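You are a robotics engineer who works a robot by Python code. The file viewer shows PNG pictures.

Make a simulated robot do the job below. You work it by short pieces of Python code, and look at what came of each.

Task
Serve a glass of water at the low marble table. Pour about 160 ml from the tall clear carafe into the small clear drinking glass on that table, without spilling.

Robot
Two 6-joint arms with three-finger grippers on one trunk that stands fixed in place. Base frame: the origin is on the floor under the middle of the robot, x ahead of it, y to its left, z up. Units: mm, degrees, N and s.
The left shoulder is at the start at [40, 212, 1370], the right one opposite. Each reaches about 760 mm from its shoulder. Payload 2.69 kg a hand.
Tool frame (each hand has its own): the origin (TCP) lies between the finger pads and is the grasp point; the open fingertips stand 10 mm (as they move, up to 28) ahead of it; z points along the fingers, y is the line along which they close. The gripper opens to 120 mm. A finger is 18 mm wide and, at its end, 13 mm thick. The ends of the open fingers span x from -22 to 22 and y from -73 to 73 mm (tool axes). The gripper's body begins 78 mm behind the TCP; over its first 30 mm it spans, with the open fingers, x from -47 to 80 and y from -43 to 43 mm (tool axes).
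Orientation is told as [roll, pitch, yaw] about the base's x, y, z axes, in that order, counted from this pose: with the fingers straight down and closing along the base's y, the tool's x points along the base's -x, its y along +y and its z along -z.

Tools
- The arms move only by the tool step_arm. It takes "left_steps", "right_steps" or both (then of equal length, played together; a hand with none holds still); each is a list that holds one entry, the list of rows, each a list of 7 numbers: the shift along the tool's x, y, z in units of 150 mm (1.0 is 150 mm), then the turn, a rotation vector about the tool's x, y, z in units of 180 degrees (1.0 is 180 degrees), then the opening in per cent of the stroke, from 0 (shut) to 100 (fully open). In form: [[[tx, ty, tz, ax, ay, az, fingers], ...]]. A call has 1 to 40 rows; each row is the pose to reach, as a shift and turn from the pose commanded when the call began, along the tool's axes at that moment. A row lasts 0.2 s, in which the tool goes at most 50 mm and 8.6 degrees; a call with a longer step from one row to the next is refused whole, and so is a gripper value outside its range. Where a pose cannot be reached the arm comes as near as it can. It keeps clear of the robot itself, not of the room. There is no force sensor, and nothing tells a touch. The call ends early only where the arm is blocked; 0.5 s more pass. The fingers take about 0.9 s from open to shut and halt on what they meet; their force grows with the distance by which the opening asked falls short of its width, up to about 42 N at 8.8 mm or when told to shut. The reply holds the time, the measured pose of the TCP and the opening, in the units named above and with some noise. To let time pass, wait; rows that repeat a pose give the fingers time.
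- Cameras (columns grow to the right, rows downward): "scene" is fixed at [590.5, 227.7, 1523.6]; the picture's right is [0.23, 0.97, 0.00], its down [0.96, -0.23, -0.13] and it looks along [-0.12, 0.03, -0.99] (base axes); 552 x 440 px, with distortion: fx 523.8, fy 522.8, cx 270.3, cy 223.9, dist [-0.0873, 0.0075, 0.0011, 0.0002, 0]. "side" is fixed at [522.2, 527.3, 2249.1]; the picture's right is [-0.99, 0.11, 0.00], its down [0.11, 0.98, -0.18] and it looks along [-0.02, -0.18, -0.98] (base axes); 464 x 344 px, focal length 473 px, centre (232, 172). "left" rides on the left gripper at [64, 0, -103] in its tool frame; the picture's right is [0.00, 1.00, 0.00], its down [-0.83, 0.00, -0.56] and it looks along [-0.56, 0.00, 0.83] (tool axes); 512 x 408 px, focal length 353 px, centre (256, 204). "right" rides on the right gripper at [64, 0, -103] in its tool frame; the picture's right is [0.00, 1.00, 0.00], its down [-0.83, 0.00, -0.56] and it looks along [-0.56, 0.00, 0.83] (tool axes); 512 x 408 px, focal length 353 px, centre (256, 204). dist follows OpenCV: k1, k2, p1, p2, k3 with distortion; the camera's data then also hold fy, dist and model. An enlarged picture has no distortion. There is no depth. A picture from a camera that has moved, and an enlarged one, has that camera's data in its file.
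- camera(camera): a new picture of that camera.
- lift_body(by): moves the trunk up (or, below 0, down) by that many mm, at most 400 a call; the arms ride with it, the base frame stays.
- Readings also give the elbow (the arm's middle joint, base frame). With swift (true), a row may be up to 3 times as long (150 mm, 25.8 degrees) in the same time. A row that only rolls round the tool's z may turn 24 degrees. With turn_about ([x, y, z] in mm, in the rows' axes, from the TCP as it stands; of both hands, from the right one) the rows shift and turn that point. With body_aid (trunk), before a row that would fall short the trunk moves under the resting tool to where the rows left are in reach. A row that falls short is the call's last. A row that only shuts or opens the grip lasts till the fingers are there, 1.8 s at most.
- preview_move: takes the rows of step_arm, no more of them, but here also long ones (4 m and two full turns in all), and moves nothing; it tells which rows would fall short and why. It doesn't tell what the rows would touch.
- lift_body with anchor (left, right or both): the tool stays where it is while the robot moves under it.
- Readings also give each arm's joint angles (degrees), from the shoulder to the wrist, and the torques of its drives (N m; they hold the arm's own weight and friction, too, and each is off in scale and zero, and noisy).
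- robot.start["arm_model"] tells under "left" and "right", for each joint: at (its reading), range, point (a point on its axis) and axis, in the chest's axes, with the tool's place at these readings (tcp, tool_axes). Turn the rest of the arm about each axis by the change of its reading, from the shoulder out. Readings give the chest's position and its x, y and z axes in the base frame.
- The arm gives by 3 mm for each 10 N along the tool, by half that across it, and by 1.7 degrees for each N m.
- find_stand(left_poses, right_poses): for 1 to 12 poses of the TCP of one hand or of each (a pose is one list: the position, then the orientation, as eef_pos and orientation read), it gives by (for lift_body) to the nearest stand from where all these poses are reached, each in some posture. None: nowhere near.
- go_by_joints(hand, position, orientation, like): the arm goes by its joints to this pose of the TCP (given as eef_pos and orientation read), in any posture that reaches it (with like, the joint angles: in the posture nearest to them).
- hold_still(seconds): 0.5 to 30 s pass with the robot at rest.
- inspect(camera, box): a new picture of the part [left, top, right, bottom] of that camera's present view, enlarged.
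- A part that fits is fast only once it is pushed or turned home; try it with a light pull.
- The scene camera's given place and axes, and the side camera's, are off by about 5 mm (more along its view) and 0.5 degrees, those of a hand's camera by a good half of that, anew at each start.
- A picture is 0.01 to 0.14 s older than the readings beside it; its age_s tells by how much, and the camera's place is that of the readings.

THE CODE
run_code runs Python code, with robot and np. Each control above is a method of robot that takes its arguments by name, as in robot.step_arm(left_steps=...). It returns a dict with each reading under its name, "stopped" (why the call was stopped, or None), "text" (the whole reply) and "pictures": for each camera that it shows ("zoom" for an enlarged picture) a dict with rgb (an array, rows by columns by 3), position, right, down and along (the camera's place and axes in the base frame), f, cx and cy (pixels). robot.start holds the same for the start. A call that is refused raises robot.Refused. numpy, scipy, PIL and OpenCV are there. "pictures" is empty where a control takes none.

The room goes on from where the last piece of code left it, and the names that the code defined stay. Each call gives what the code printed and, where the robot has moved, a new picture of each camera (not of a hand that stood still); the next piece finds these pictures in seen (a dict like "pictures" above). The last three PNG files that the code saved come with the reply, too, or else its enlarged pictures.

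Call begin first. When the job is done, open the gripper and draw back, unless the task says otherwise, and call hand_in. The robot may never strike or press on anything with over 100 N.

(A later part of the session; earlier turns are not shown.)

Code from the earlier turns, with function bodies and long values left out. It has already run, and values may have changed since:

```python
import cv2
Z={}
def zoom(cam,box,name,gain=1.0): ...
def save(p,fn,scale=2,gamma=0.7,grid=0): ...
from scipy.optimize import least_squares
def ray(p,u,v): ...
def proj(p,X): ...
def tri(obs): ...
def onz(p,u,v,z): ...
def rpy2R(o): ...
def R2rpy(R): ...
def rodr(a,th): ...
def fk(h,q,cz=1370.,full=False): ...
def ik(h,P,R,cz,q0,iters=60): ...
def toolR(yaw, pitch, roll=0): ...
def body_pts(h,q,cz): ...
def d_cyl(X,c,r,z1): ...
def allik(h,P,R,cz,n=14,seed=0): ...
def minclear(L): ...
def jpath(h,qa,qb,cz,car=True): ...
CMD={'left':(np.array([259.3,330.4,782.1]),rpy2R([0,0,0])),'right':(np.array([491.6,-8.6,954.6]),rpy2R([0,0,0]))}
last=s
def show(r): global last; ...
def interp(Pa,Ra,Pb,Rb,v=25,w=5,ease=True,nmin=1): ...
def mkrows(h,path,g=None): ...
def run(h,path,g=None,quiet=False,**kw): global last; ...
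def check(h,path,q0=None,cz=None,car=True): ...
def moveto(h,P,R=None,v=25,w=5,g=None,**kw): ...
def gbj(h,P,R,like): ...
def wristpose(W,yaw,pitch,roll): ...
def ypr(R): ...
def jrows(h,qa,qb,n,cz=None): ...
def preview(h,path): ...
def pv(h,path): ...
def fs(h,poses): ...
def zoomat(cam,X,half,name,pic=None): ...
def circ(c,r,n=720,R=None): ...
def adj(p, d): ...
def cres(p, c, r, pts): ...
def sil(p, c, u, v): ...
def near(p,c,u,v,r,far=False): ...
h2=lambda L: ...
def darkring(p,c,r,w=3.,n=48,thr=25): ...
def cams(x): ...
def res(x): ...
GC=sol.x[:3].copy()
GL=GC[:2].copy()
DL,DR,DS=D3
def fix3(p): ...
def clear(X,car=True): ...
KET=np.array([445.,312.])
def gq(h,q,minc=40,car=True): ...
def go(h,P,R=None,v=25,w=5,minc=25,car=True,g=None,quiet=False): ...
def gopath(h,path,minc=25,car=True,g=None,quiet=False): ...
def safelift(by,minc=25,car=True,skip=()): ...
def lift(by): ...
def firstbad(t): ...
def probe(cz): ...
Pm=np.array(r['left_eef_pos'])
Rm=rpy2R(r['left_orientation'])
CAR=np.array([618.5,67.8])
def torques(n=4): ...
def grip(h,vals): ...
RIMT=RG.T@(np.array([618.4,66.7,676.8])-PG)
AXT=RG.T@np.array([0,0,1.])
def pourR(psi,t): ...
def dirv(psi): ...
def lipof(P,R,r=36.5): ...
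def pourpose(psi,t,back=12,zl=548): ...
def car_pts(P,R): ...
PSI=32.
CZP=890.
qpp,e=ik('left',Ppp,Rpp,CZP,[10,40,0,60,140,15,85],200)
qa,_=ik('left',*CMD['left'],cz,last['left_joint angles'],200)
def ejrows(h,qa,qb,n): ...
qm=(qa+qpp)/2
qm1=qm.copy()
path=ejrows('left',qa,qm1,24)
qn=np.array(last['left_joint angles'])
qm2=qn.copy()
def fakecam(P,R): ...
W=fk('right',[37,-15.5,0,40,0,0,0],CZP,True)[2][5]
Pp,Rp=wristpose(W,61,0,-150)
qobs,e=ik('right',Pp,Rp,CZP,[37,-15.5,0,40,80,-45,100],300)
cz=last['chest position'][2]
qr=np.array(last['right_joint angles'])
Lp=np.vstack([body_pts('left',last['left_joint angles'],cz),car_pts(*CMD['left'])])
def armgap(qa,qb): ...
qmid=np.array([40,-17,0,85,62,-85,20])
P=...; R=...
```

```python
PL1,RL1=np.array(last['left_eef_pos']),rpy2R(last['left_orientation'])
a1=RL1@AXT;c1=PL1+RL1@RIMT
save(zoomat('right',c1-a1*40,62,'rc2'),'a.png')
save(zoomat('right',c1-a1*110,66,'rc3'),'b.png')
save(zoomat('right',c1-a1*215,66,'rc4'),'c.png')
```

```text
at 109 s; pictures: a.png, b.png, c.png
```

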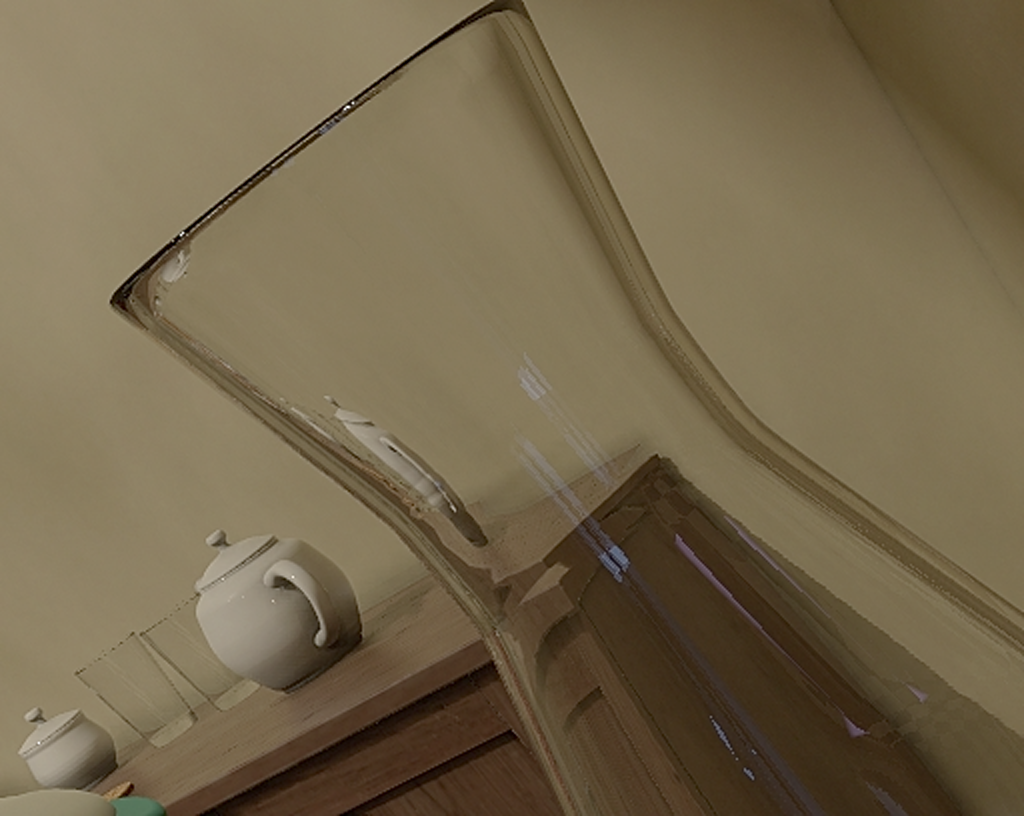

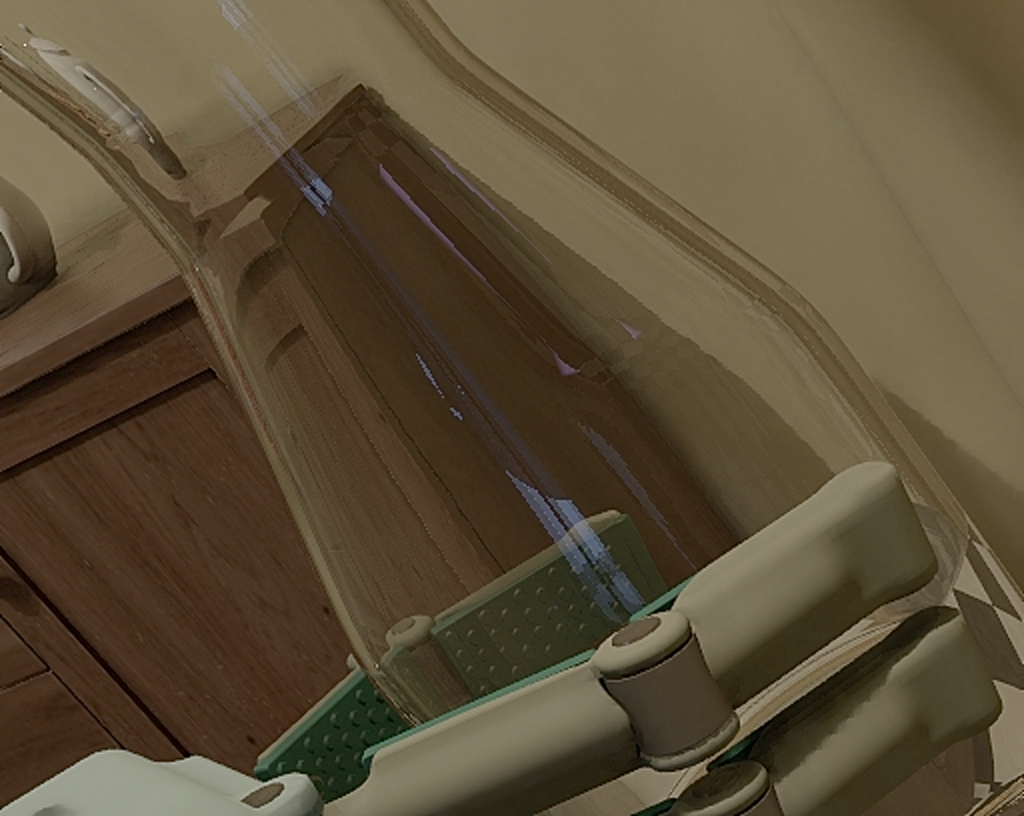

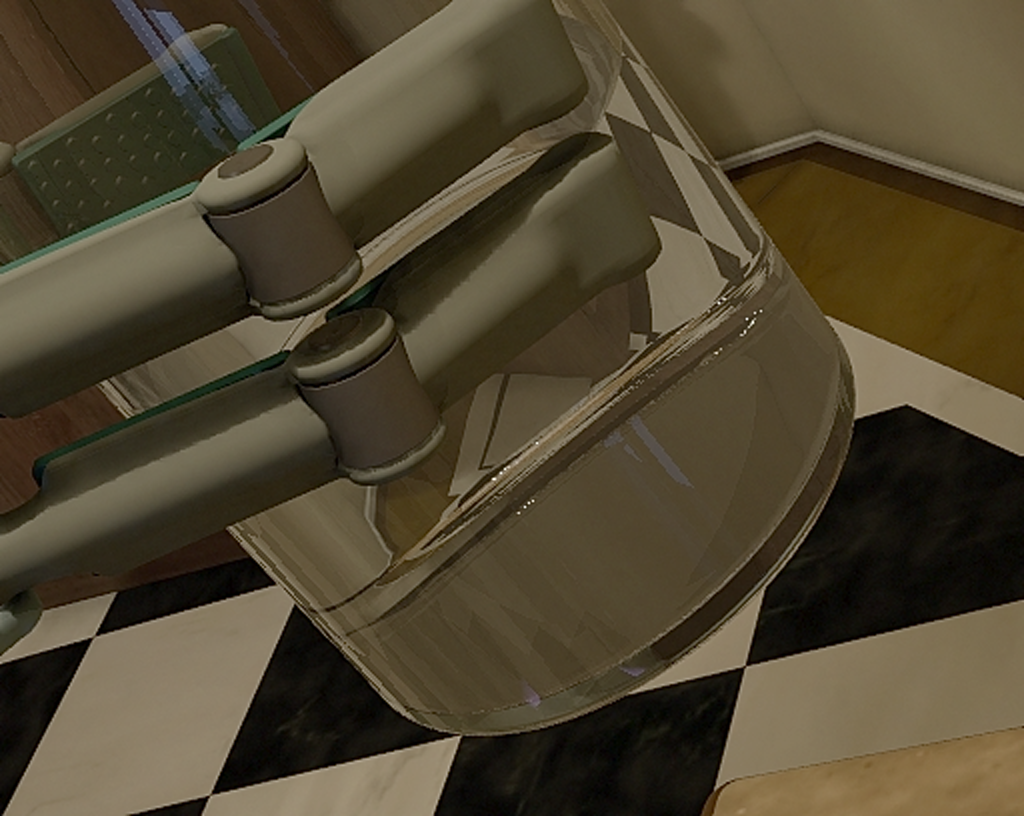

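```python
def sil3(p,c,a,u,v):
    o,d=ray(p,u,v);n=np.cross(d,a);n/=np.linalg.norm(n);r=(o-c)@n
    A=np.array([d,-a]).T;t,h=np.linalg.lstsq(A,c-o,rcond=None)[0]
    return round(float(r),1),round(float(h),1)
for k,L in{'rc2':[(110,302),(522,3),(240,410),(600,165),(385,522),(670,305),(440,585),(712,368),(483,642),(755,416),(566,815),(1020,613),(580,165),(648,312),(742,432),(1010,634)],'rc3':[(355,665),(805,297),(410,722),(885,400),(780,305)],'rc4':[(228,528),(385,705),(720,165),(840,340),(460,735),(640,688),(855,400)]}.items():
    print(k,[sil3(adj(Z[k],DR),c1,a1,*h2(x)) for x in L])
p=adj(Z['c6'],DL)
pts=h2([(278,470),(300,375),(400,303),(525,277),(650,305),(745,385),(770,485),(740,590),(650,655),(520,675),(400,652),(310,580)])
f=least_squares(lambda x:cres(p,np.r_[x[2:],x[0]],x[1],pts),[504,46,*CAR]);print('water',f.x)
f=least_squares(lambda x:cres(p,np.r_[CAR,x[0]],x[1],pts),[504,46]);print('water',f.x,f.fun)
```

```text
rc2 [(-35.2, 2.3), (37.4, 0.9), (-31.6, -18.2), (32.4, -21.4), (-26.4, -41.9), (28.2, -42.2), (-26.4, -53.6), (27.6, -52.9), (-27.2, -63.9), (28.4, -62.2), (-35.5, -92.3), (44.1, -111.8), (30.1, -19.8), (24.9, -41.1), (25.3, -63.0), (40.6, -113.7)]
rc3 [(-47.4, -126.5), (48.5, -125.0), (-47.1, -139.9), (49.4, -147.4), (44.4, -123.7)]
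rc4 [(-47.6, -197.8), (-48.3, -241.2), (49.7, -202.4), (49.1, -242.1), (-42.6, -256.1), (-14.3, -275.0), (45.3, -253.9)]
water [599.32  -0.   535.22  98.62]
water [502.89  46.2 ] [-3.45 -0.27  0.23  1.22  1.24  0.6  -0.46  1.86  1.71  0.29 -0.06 -1.86]
at 109 s; pictures: none, as the robot has not moved
```

```python
dep=np.linspace(0,240,481);rin=np.interp(dep,[0,42,53,63,126,135,240],[34,24.3,24,24.6,45.0,45.6,45.6])
def retained(t,extra=0):
    t=np.radians(t);ax=-dep*np.cos(t);low=ax-rin*np.sin(t);i=np.argmax(low);lev=low[i]+extra
    x=np.clip((ax-lev)/np.sin(t)/rin,-1,1);A=rin**2*(np.arccos(x)-x*np.sqrt(1-x*x));A[:i]=0
    return A.sum()*0.5/1000
V0=np.pi*45.6**2*(240-173.3)/1000;print(V0)
print([(t,round(retained(t)),round(retained(t,3))) for t in range(70,92)])
def gvol(z):
    r0=25.46;r=r0+0.1002*(z-436.0);return np.pi/(3*0.1002)*(r**3-r0**3)/1000-0.2
print([(z,round(gvol(z))) for z in range(440,535,5)])
cz=last['chest position'][2]
path=ejrows('left',last['left_joint angles'],qpp,28);print(minclear([clear(car_pts(P,R),False) for P,R in path]),max(np.degrees(np.arccos((R@AXT)[2])) for P,R in path))
gopath('left',path,car=False)
```

```text
435.71789008123704
[(70, 799, 837), (71, 768, 809), (72, 733, 777), (73, 695, 741), (74, 656, 703), (75, 616, 663), (76, 574, 622), (77, 533, 578), (78, 503, 548), (79, 472, 517), (80, 442, 487), (81, 412, 456), (82, 382, 426), (83, 352, 396), (84, 323, 366), (85, 294, 337), (86, 265, 307), (87, 238, 279), (88, 211, 251), (89, 186, 224), (90, 163, 200), (91, 140, 177)]
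[(440, 8), (445, 19), (450, 30), (455, 41), (460, 53), (465, 66), (470, 79), (475, 92), (480, 106), (485, 120), (490, 135), (495, 150), (500, 166), (505, 182), (510, 199), (515, 216), (520, 234), (525, 252), (530, 271)]
{'wall': 303, 'table': 393, 'kettle': 143, 'glass': 287} 2.559772351655252
check n 28 maxerr 0.2 max dq [0.32 1.36 0.   0.16 2.67 0.54 1.16] qend [  9.84  40.72   0.    59.67 128.29  14.88  96.4 ] min|q6| 5.4 {'wall': 277, 'table': 448, 'kettle': 185, 'glass': 354}
t 115.4 stopped None cz 1282.6
  left [489.2, 621.7, 948.3] [0.7, 78.0, -144.2] gap 95.9 q [9.3, 40.8, 0.0, 60.5, 128.7, 15.4, 96.3] err [-0.8  -0.26  0.36] [-0.11 -0.11  0.11]
  right [560.1, 113.3, 998.5] [-90.0, 59.9, 151.3] gap 120.0 q [36.5, -15.5, 0.0, 41.1, 86.9, -50.4, 105.5] err [-1.07 -0.17 -0.76] [0.06 0.08 0.3 ]
at 115 s; pictures: scene, left, side
```

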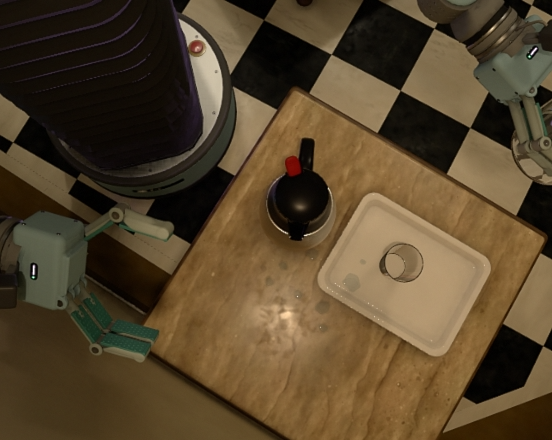

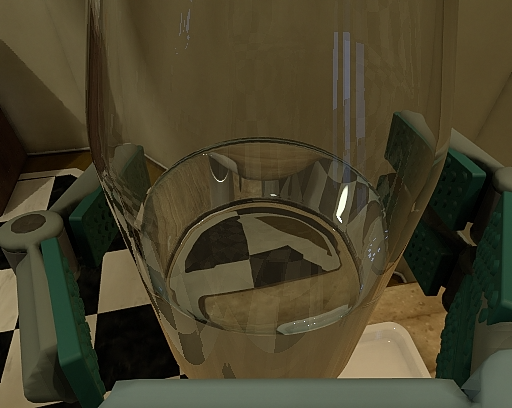

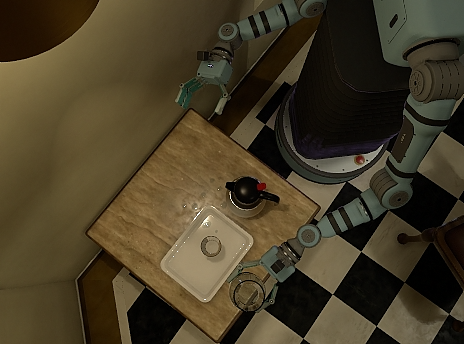

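```python
def carlift(by,minc=25):
    c=minclear([clear(car_pts(CMD['left'][0]+[0,0,by*t],CMD['left'][1]),False) for t in np.linspace(0,1,11)]);print('carafe',c)
    if min(c.values())<minc: raise Exception('too close')
    return safelift(by,minc,car=False)
carlift(-280)
robot.hold_still(seconds=0.5)
zoomat('right',np.r_[GL,485],75,'gr2')
carlift(CZP-(1370-last['trunk travel left (down, up)'][1]))
r=robot.hold_still(seconds=1);show(r)
save(zoomat('right',np.r_[GL,490],80,'gr3'),'a.png')
```

```text
carafe {'wall': 537, 'table': 153, 'kettle': 187, 'glass': 96}
left {'wall': 499, 'table': 211, 'kettle': 100, 'glass': 128}
right {'wall': 67, 'table': 232, 'kettle': 127, 'glass': 360}
t 119.2 stopped None cz 1001.8
  left [490.4, 621.7, 668.2] [0.3, 77.7, -144.7] gap 95.9 q [9.1, 41.1, 0.0, 61.3, 131.5, 15.8, 93.7] err [ 0.4  -0.26  0.26] [-0.21  0.19  0.01]
  right [560.4, 113.1, 720.9] [-90.0, 59.9, 151.4] gap 120.0 q [36.5, -15.5, 0.0, 41.5, 86.5, -50.4, 106.1] err [-0.77 -0.37  1.64] [0.06 0.08 0.4 ]
['trunk travel left (down, up): [-129.0, 368.0]']
carafe {'wall': 537, 'table': 41, 'kettle': 185, 'glass': 85}
left {'wall': 499, 'table': 101, 'kettle': 83, 'glass': 49}
right {'wall': 67, 'table': 121, 'kettle': 97, 'glass': 309}
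t 121.6 stopped None cz 890.6
  left [488.7, 620.6, 556.3] [0.3, 77.9, -144.6] gap 95.9 q [9.0, 41.1, 0.0, 61.4, 131.6, 15.9, 93.7] err [-1.3  -1.36  0.36] [-0.1   0.02  0.11]
  right [559.6, 113.1, 608.9] [-90.1, 60.0, 151.3] gap 120.0 q [36.3, -15.6, 0.0, 41.9, 86.3, -50.4, 106.3] err [-1.57 -0.37  1.64] [ 0.05 -0.03  0.39]
['trunk travel left (down, up): [-17.0, 480.0]']
t 122.6 stopped None cz 890.6
  left [489.7, 620.3, 555.9] [0.6, 77.7, -144.3] gap 95.9 q [9.1, 41.1, 0.0, 61.4, 131.4, 15.9, 93.8] err [-0.3  -1.66 -0.04] [-0.26  0.15  0.11]
  right [559.8, 113.7, 607.5] [-90.1, 60.0, 151.3] gap 120.0 q [36.6, -15.5, 0.0, 41.2, 86.7, -50.3, 105.8] err [-1.37  0.23  0.24] [ 0.05 -0.03  0.39]
at 123 s; pictures: scene, right, left, side, a.png
```

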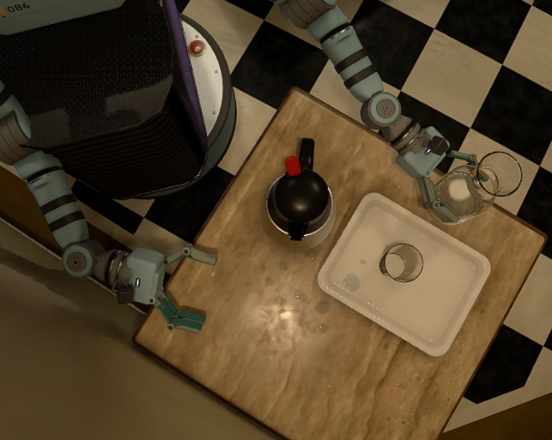

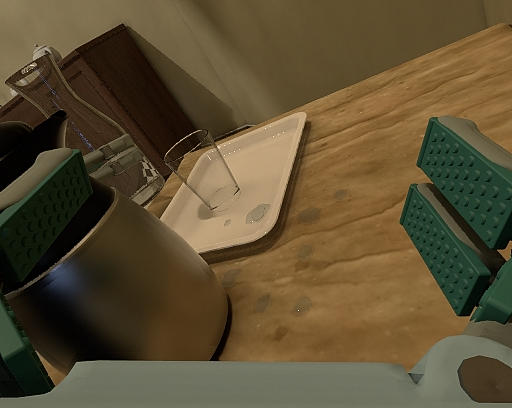

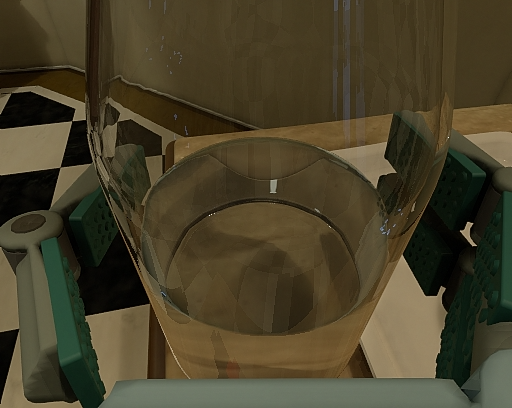

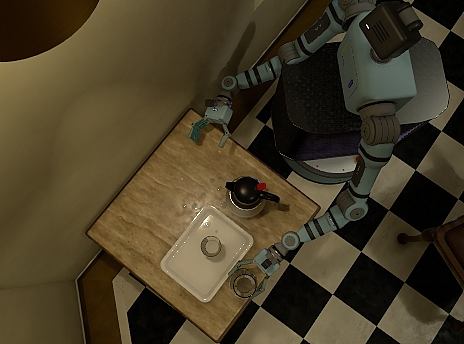

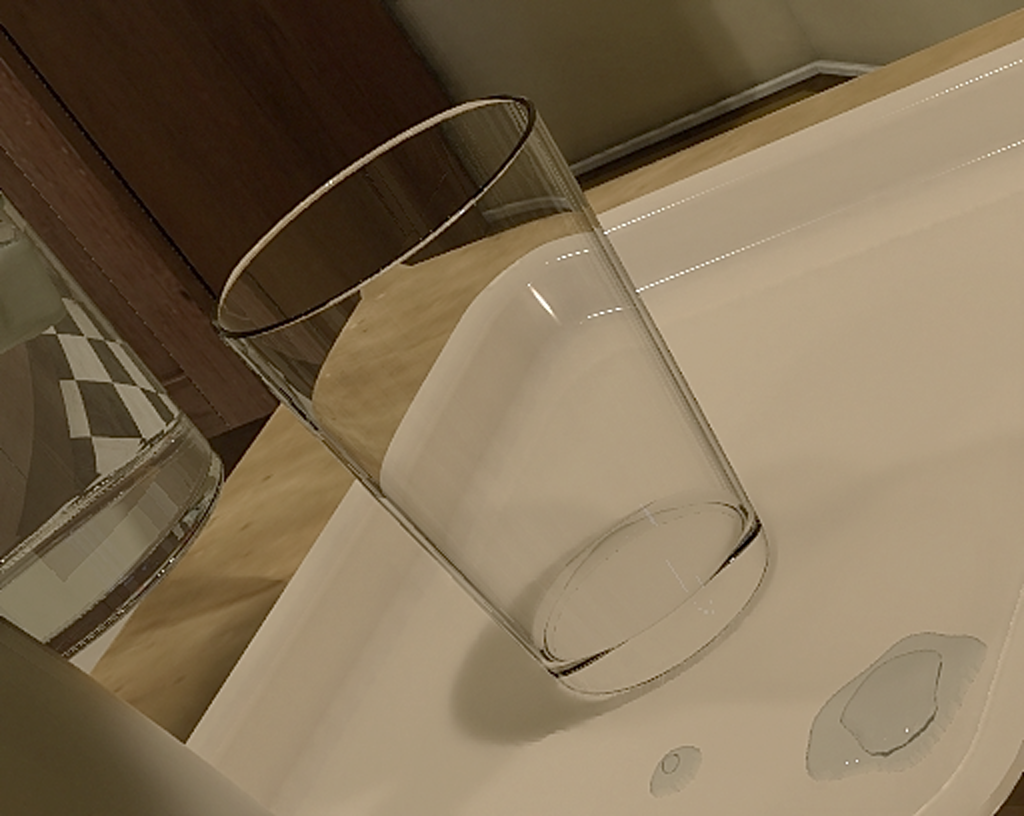

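```python
def upright(p,X,half=(70,75),px=6.):
    # virtual level camera at the same place, aimed at X; px pixels per mm
    o=np.array(p['position']);al=np.array(X)-o;d=np.linalg.norm(al);al/=d
    rt=np.cross(al,[0,0,1.]);rt/=np.linalg.norm(rt);dn=np.cross(al,rt);W,H=int(2*half[0]*px),int(2*half[1]*px)
    v={'position':o,'right':rt,'down':dn,'along':al,'f':px*d,'cx':W/2,'cy':H/2}
    uu,vv=np.meshgrid(np.arange(W)+.5,np.arange(H)+.5)
    D=al+((uu-W/2)/v['f'])[...,None]*rt+((vv-H/2)/v['f'])[...,None]*dn
    U=proj(p,o+D.reshape(-1,3)).reshape(H,W,2).astype(np.float32)-0.5
    v['rgb']=cv2.remap(p['rgb'],U[...,0],U[...,1],cv2.INTER_CUBIC);return v
def draw(v,X,col=(255,0,0),step=1):
    for u in proj(v,X)[::step]:cv2.circle(v['rgb'],(int(u[0]),int(u[1])),1,col,-1)
gpts=h2([(219,320),(520,99),(531,125),(330,183),(240,335),(420,245),(470,103)])
f=least_squares(lambda x:cres(adj(Z['gr3'],DR+np.r_[x,0,0,0,0]),GC,36.17,gpts),[0,0]);print(f.x,f.fun)
DR2=DR+np.r_[f.x,0,0,0,0]
Pa,Ra=CMD['left'];Pb,Rb=pourpose(PSI,68,back=14,zl=582);print(Pb)
tilt=[]
for u in (1-np.cos(np.linspace(0,np.pi,41)[1:]))/2:
    tilt.append((Pa+(Pb-Pa)*u+[0,0,10*np.sin(np.pi*u)],pourR(35+(PSI-35)*u,68*u)))
print(minclear([clear(car_pts(P,R),False) for P,R in tilt]))
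gopath('left',tilt,car=False)
r=robot.hold_still(seconds=1.5);show(r)
def look(tag):
    global Pm,Rm
    Pm,Rm=np.array(last['left_eef_pos']),rpy2R(last['left_orientation'])
    zoomat('right',np.r_[GL,535],125,'r'+tag);zoomat('scene',np.r_[GL+[-10,15],560],85,'s'+tag)
look('68')
def ring(P,R,r=35.93,n=90):
    a=R@AXT;e1=np.cross(a,R[:,2]);e1/=np.linalg.norm(e1);return circ(P+R@RIMT,r,n,np.array([e1,np.cross(a,e1),a]).T)
v=upright(adj(Z['r68'],DR2),np.r_[GL,545],(95,120),4.);draw(v,ring(Pm,Rm),step=2);draw(v,circ(GC,36.17,45),(0,255,0));save(v,'a.png',scale=1)
p=adj(Z['s68'],DS);p['rgb']=p['rgb'].copy();draw(p,ring(Pm,Rm),step=3);draw(p,circ(GC,36.17,30),(0,255,0));save(p,'b.png')
```

```text
[-0.25  0.12] [-0.59 -0.54 -0.25  0.09  0.04 -0.24  0.15]
[495.5  631.03 556.63]
{'wall': 427, 'table': 37, 'kettle': 127, 'glass': 44}
check n 40 maxerr 0.1 max dq [0.71 0.35 0.   1.63 2.89 0.94 2.35] qend [17.51 34.41  0.   47.8  92.12 23.38 57.79] min|q6| 15.0 {'wall': 497, 'table': 43, 'kettle': 57, 'glass': 48}
t 131.4 stopped None cz 890.6
  left [496.1, 631.1, 555.2] [-85.0, 21.8, 135.0] gap 95.9 q [17.1, 34.6, 0.0, 48.8, 93.8, 23.5, 56.5] err [ 0.6   0.07 -1.43] [-0.35 -0.09  0.01]
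  right [559.8, 113.8, 607.3] [-90.0, 59.7, 151.3] gap 120.0 q [36.6, -15.5, 0.0, 41.2, 86.8, -50.3, 105.7] err [-1.37  0.33  0.04] [0.15 0.26 0.3 ]
t 132.9 stopped None cz 890.6
  left [496.1, 631.1, 555.1] [-85.0, 21.8, 135.1] gap 95.9 q [17.1, 34.6, 0.0, 48.8, 93.9, 23.5, 56.4] err [ 0.6   0.07 -1.53] [-0.35 -0.09  0.11]
  right [559.7, 113.8, 607.3] [-90.0, 59.7, 151.3] gap 120.0 q [36.6, -15.5, 0.0, 41.2, 86.8, -50.3, 105.7] err [-1.47  0.33  0.04] [0.15 0.26 0.3 ]
at 133 s; pictures: scene, left, side, a.png, b.png
```

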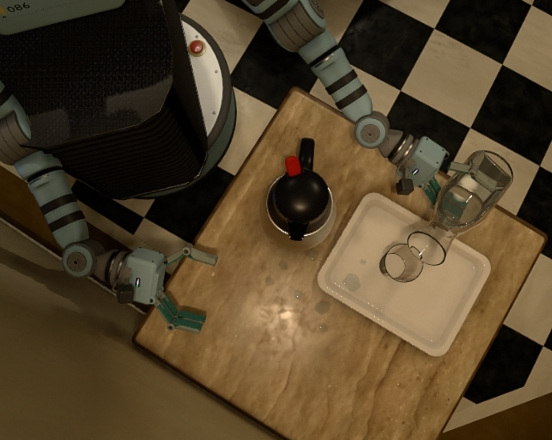

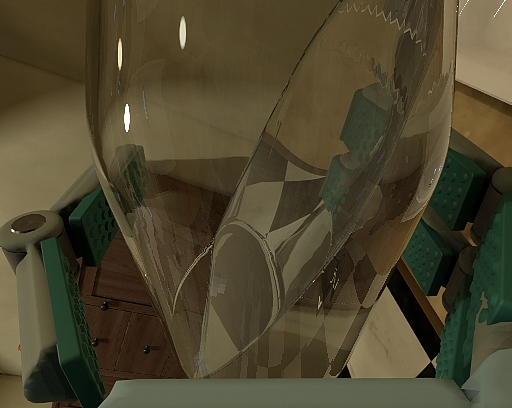

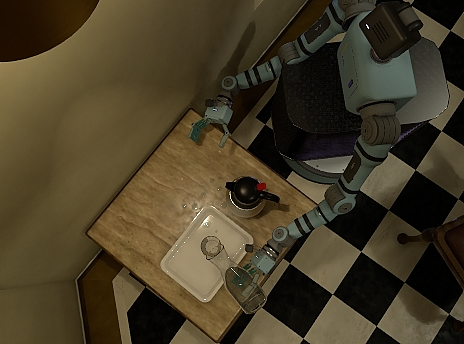

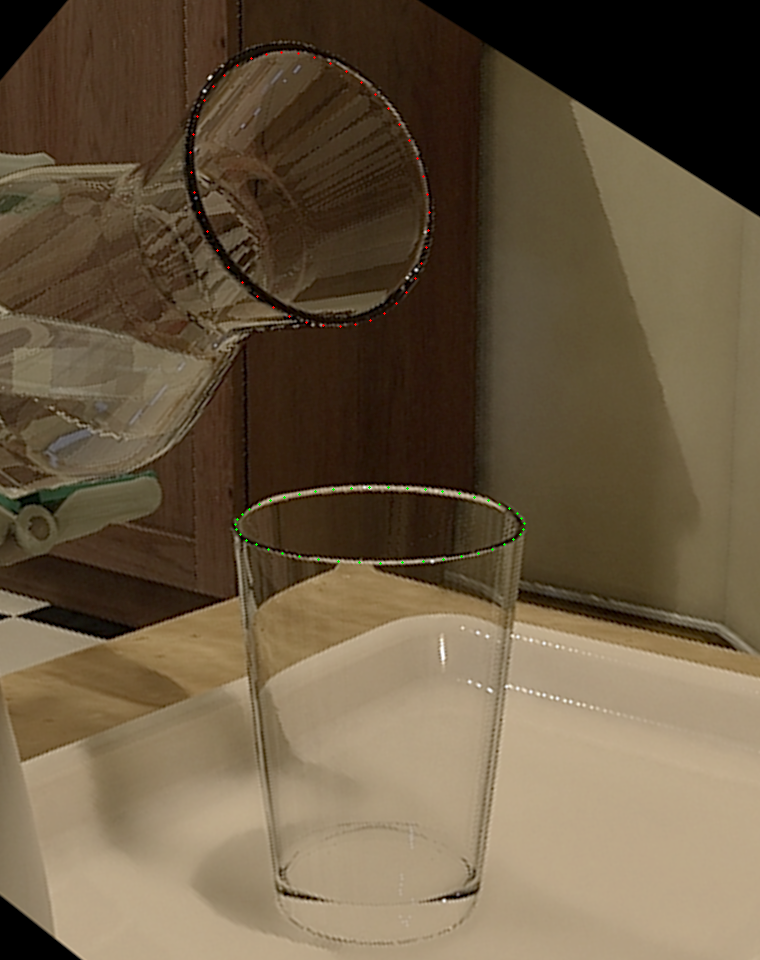

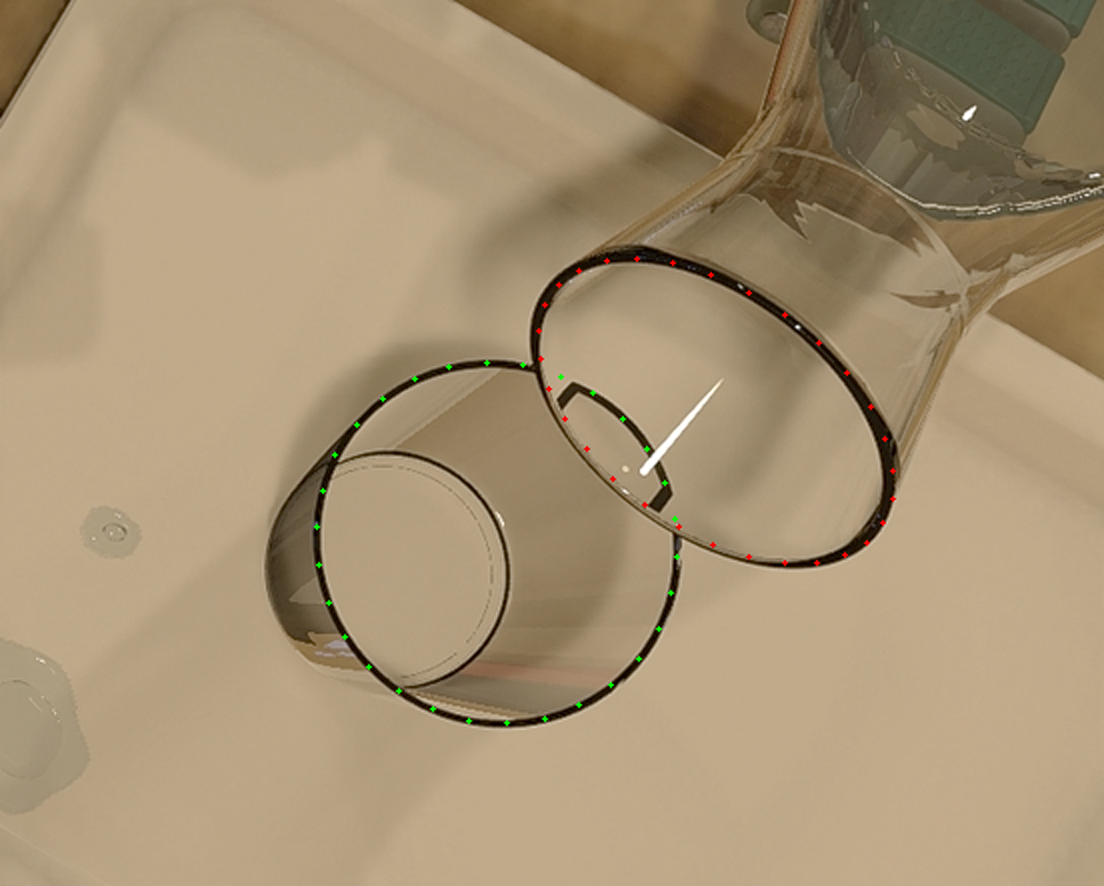

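```python
BACK,ZL=11.,549.
path=[pourpose(PSI,68+9*u,14+(BACK-14)*u,582+(ZL-582)*u) for u in (1-np.cos(np.linspace(0,np.pi,16)[1:]))/2]
print(minclear([clear(car_pts(P,R),False) for P,R in path]))
gopath('left',path,car=False)
r=robot.hold_still(seconds=1.5);show(r)
def state(r=None):
    r=last if r is None else r
    P,R=np.array(r['left_eef_pos']),rpy2R(r['left_orientation']);L=lipof(P,R)
    return 't %.1f tilt %.2f lip along %.1f across %.1f z %.1f'%(r['time_s'],np.degrees(np.arccos((R@AXT)[2])),(L-GC)@dirv(PSI),(L-GC)@np.cross([0,0,1],dirv(PSI)),L[2])
print(state());look('77')
v=upright(adj(Z['r77'],DR2),np.r_[GL,535],(110,110),4.);draw(v,ring(Pm,Rm),step=3);save(v,'a.png',scale=1)
p=adj(Z['s77'],DS);p['rgb']=p['rgb'].copy();draw(p,ring(Pm,Rm),step=3);save(p,'b.png')
print(pv('left',[pourpose(PSI,t,BACK,ZL) for t in range(78,94)]))
```

```text
{'wall': 423, 'table': 50, 'kettle': 117, 'glass': 12}
check n 15 maxerr 0.1 max dq [0.39 0.2  0.   0.97 1.71 0.23 1.22] qend [20.11 32.72  0.   41.4  78.37 25.54 61.21] min|q6| 23.4 {'wall': 496, 'table': 31, 'kettle': 52, 'glass': 63}
t 136.2 stopped None cz 890.6
  left [495.6, 631.1, 550.0] [-87.1, 12.7, 134.2] gap 95.9 q [19.5, 33.0, 0.0, 42.9, 80.6, 25.3, 59.2] err [-0.46  0.96  0.35] [-0.1   0.11 -0.14]
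  right [559.8, 113.8, 607.3] [-90.0, 59.7, 151.3] gap 120.0 q [36.6, -15.5, 0.0, 41.2, 86.7, -50.3, 105.7] err [-1.37  0.33  0.04] [0.15 0.26 0.3 ]
t 137.8 stopped None cz 890.6
  left [495.5, 631.1, 549.7] [-87.0, 12.8, 134.2] gap 95.9 q [19.5, 33.0, 0.0, 42.9, 80.8, 25.3, 59.1] err [-0.56  0.96  0.05] [-0.24  0.11 -0.16]
  right [559.8, 113.7, 607.3] [-90.0, 59.7, 151.3] gap 120.0 q [36.6, -15.5, 0.0, 41.2, 86.8, -50.3, 105.7] err [-1.37  0.23  0.04] [0.15 0.26 0.3 ]
t 137.8 tilt 76.88 lip along -12.1 across -0.3 z 549.5
every row is in reach
at 138 s; pictures: scene, left, side, a.png, b.png
```

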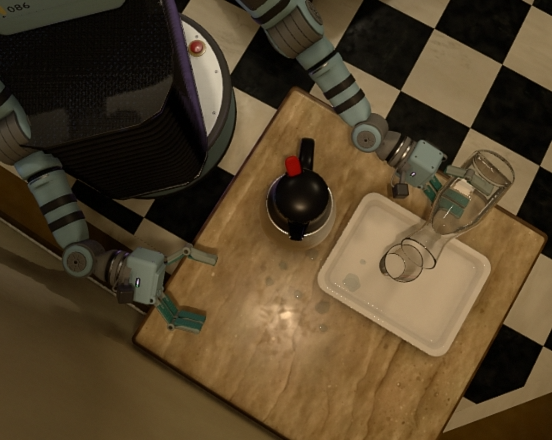

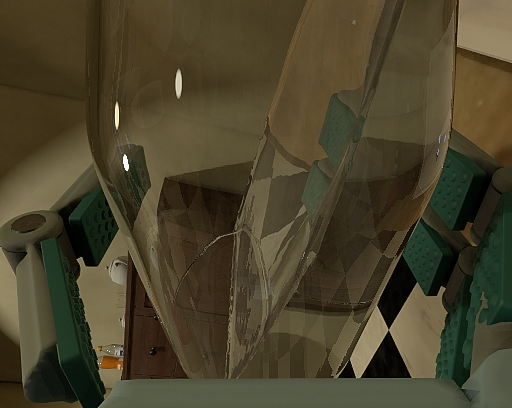

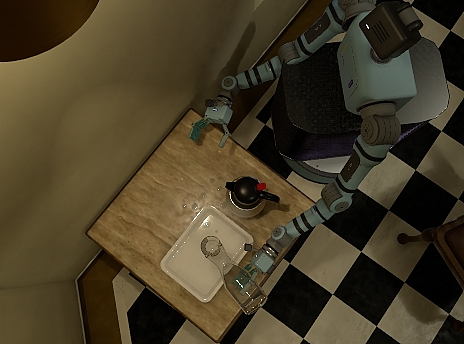

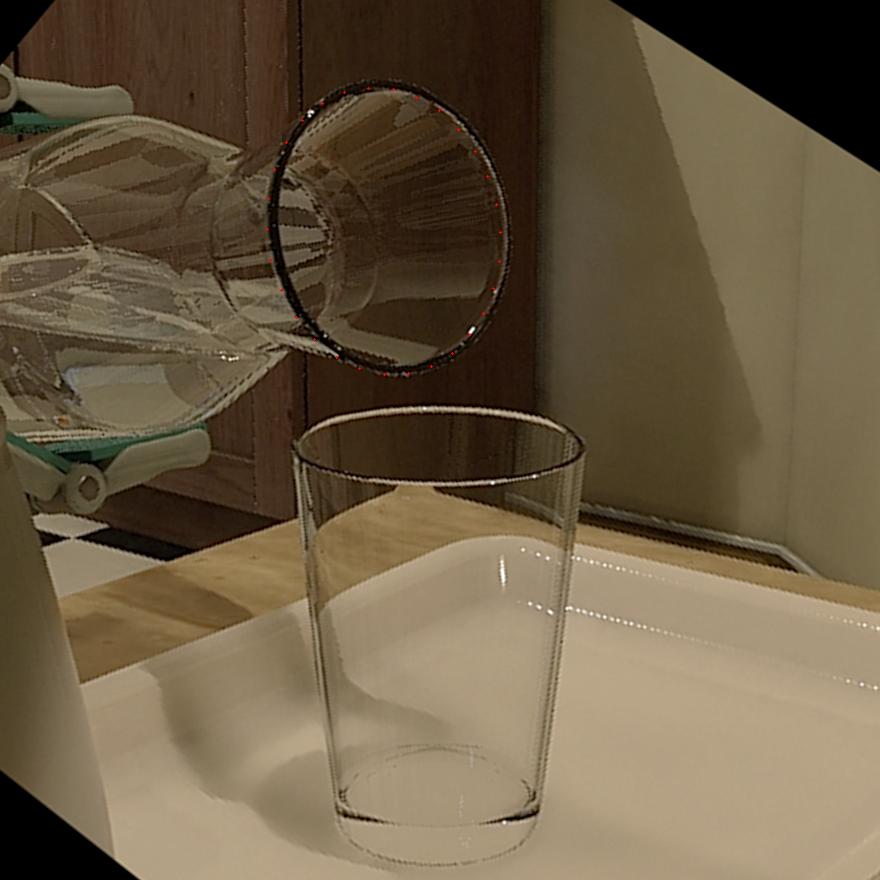

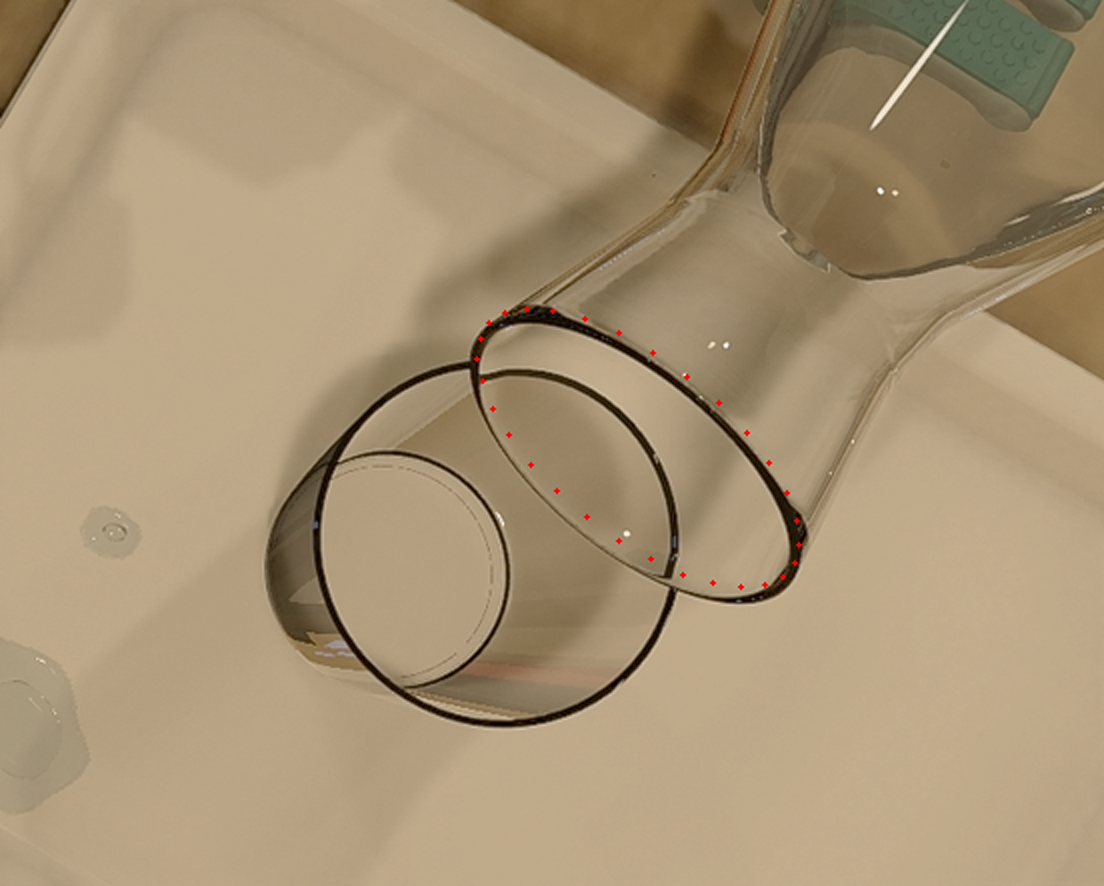

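```python
pr=robot.camera(camera='right')['pictures']['right']
def boxfor(p,X,half):
    u,v=proj(p,X)[0];d=(np.array(X)-p['position'])@p['along'];H,W=p['rgb'].shape[:2];hv=half*p['f']/d;hu=hv*W/H
    return [int(max(0,u-hu)),int(max(0,v-hv)),int(min(W,u+hu)),int(min(H,v+hv))]
BOXR=boxfor(pr,np.r_[GL,497],85)
def tiltto(ts):
    r=run('left',[pourpose(PSI,t,BACK,ZL) for t in ts],quiet=True);print(state(r),r['stopped']);return r
def snap():
    r=robot.inspect(camera='right',box=BOXR);return r['pictures']['zoom']
tiltto([78,79.5,81,82.5,83.5,84])
S=[snap()]
r=robot.hold_still(seconds=0.5);print(state(r));S.append(snap())
tiltto([82,79,77,76])
r=robot.hold_still(seconds=2);print(state(r));S.append(snap())
def lvl(p,zs=(),half=(50,75),px=5.):
    v=upright(adj(p,DR2),np.r_[GL,495],half,px)
    for z in zs:draw(v,circ(np.r_[GL,z],25.46+0.1002*(z-436),36),(255,0,0))
    return v
save(np.hstack([lvl(p)['rgb'] for p in S]),'a.png',scale=1)
save(zoomat('scene',np.r_[GL+[-10,15],540],110,'sp1'),'b.png')
```

```text
t 139.4 tilt 83.59 lip along -9.7 across 1.6 z 548.5 None
t 140.0 tilt 83.59 lip along -9.8 across 1.6 z 548.7
t 141.3 tilt 76.06 lip along -8.9 across -1.0 z 548.1 None
t 143.3 tilt 76.08 lip along -8.8 across -1.7 z 548.2
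at 143 s; pictures: scene, left, side, a.png, b.png
```

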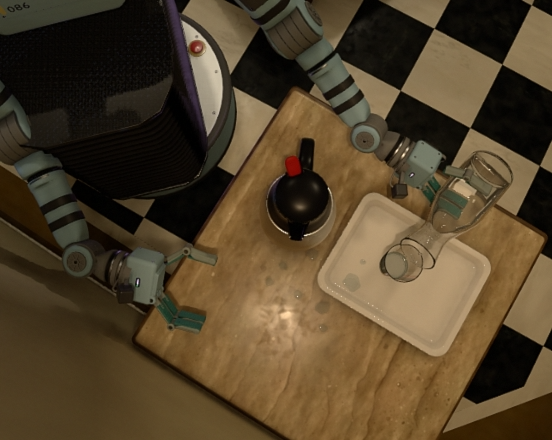

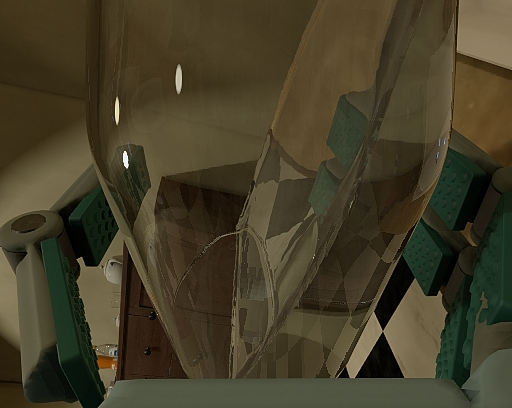

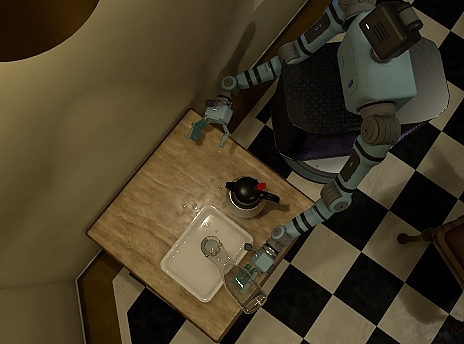

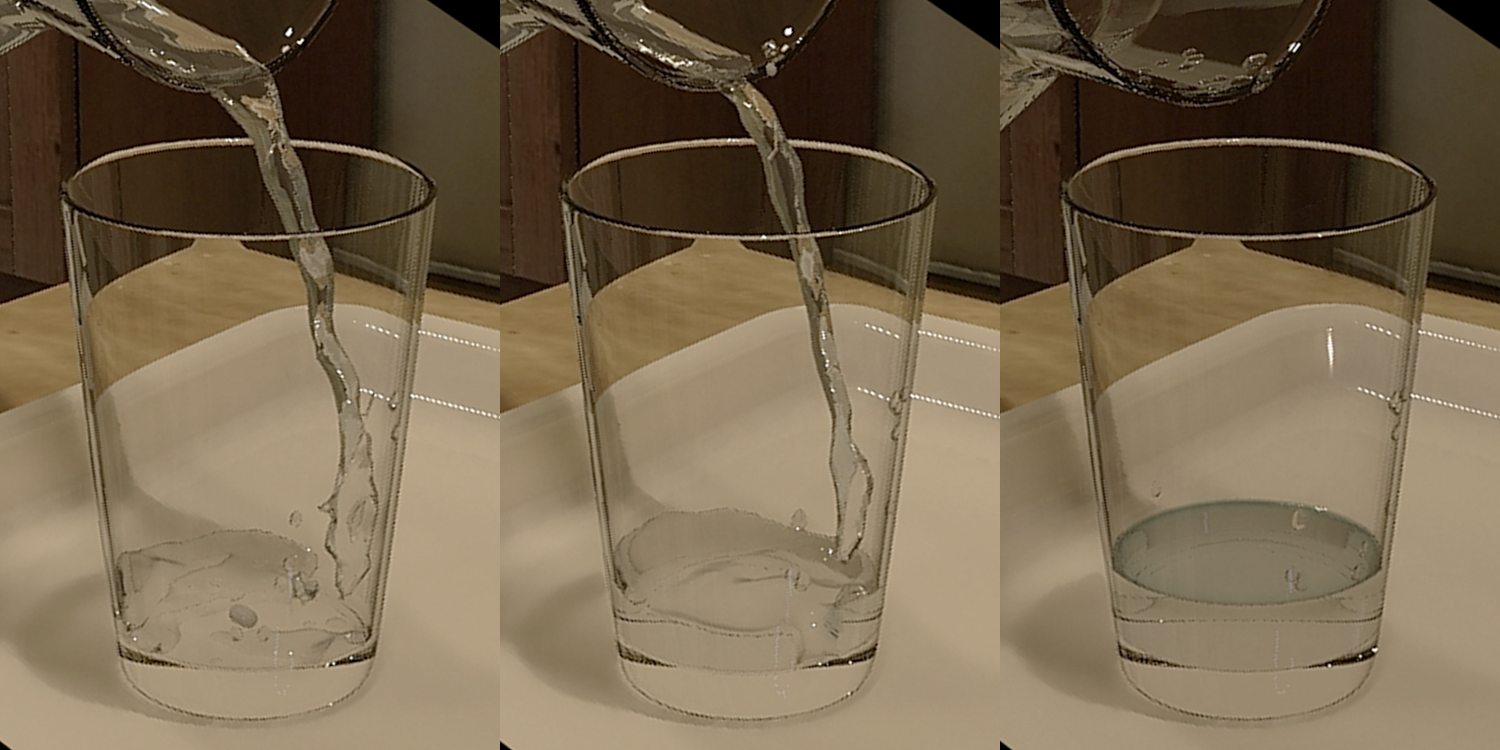

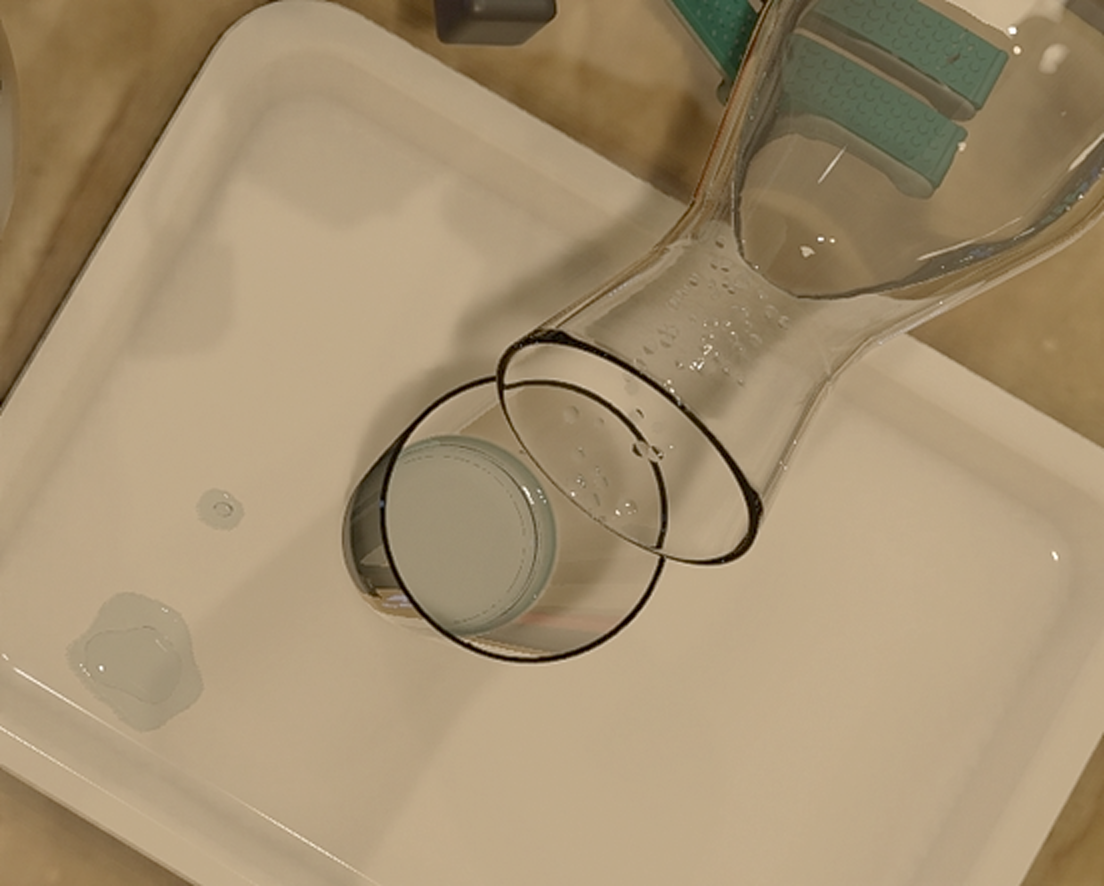

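```python
def level_from(v,front,back):
    o=[]
    for (u,w),far in((front,False),(back,True)):
        z=470.
        for i in range(6):z=near(v,GC,u,w,25.46+0.1002*(z-436),far)
        o.append(z)
    return o
v=lvl(S[2]);zz=level_from(v,(250,603),(250,499));print(zz,[gvol(z) for z in zz])
print('rim',near(v,GC,250,237,36.17),near(v,GC,250,143,36.17,True),'base',near(v,GC,250,719,25.8))
TT=np.arange(74,94.01,0.25);HH=np.arange(0,16.01,0.5);TAB=np.array([[retained(t,h) for h in HH] for t in TT])
from scipy.interpolate import interp1d
TABf=interp1d(TT,TAB,axis=0)
def simulate(seq,V,k=0.457,n=2.,lag=0.26,off=-0.3,t0=76):
    # seq: list of ('rows',[tilts]) or ('wait',s)
    T=[0];A=[t0]
    for kind,x in seq:
        if kind=='rows':
            for a in x:T.append(T[-1]+0.2);A.append(a)
        else:T.append(T[-1]+x);A.append(A[-1])
    out=0;dt=0.01;mx=0
    for t in np.arange(0,T[-1]+1,dt):
        a=np.interp(t-lag,T,A)+off;h=np.interp(V-out,TABf(a),HH,left=0);Q=k*h**n;out+=Q*dt;mx=max(mx,Q)
    return out,mx
seq1=[('rows',[78,79.5,81,82.5,83.5,84]),('wait',1.05),('rows',[82,79,77,76])]
for V in(420,436,450,470):print(V,simulate(seq1,V,t0=77))
```

```text
[np.float64(457.69121652980846), np.float64(456.9925777611045)] [np.float64(47.85055129247524), np.float64(46.17879708337564)]
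rim 534.2828570723759 533.5208636835638 base 431.6154576699199
420 (np.float64(18.405078654703896), np.float64(14.925303828144473))
436 (np.float64(25.11584598633921), np.float64(20.034631338082086))
450 (np.float64(31.66255919008108), np.float64(24.900976232892635))
470 (np.float64(42.006407304399005), np.float64(32.36303812142202))
at 143 s; pictures: none, as the robot has not moved
```

```python
from scipy.optimize import brentq
hyp=[]
for V in(425,440,460,480,500):
  for n in(1.5,2.):
    k=brentq(lambda k:simulate(seq1,V,k,n,t0=77)[0]-47,0.01,50,xtol=1e-3);hyp.append((V,k,n))
seq2=[('rows',[79,81,83,84.5,85.5,86]),('wait',1.6),('rows',[84,81,79,78])]
for V,k,n in hyp:print(V,round(k,2),n,np.round(simulate(seq2,V-47,k,n),1))
```

```text
425 3.37 1.5 [65.6 48.4]
425 1.67 2.0 [65.3 56.1]
440 2.39 1.5 [65.8 43.9]
440 1.06 2.0 [65.9 50.4]
460 1.66 1.5 [65.7 39.6]
460 0.66 2.0 [66.1 45.1]
480 1.23 1.5 [65.3 36.6]
480 0.45 2.0 [66.  41.3]
500 0.95 1.5 [64.8 34.2]
500 0.32 2.0 [65.7 38.4]
at 143 s; pictures: none, as the robot has not moved
```

```python
BACK=16.
tiltto([76,76,76])
tiltto([79,81,83,84.5,85.5,86])
S2=[snap()]
r=robot.hold_still(seconds=1.0);print(state(r));S2.append(snap())
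tiltto([84,81,79,78])
r=robot.hold_still(seconds=3);print(state(r));S2.append(snap())
save(np.hstack([lvl(p)['rgb'] for p in S2]),'a.png',scale=1)
save(zoomat('scene',np.r_[GL+[-10,15],540],110,'sp2'),'b.png')
```

```text
t 144.1 tilt 76.10 lip along -15.4 across -0.4 z 547.9 None
t 145.8 tilt 85.84 lip along -15.6 across -1.2 z 548.7 None
t 146.9 tilt 85.84 lip along -15.6 across -1.2 z 548.8
t 148.4 tilt 77.92 lip along -16.0 across 1.0 z 548.3 None
t 151.4 tilt 78.00 lip along -15.7 across 0.5 z 548.2
at 151 s; pictures: scene, left, side, a.png, b.png
```

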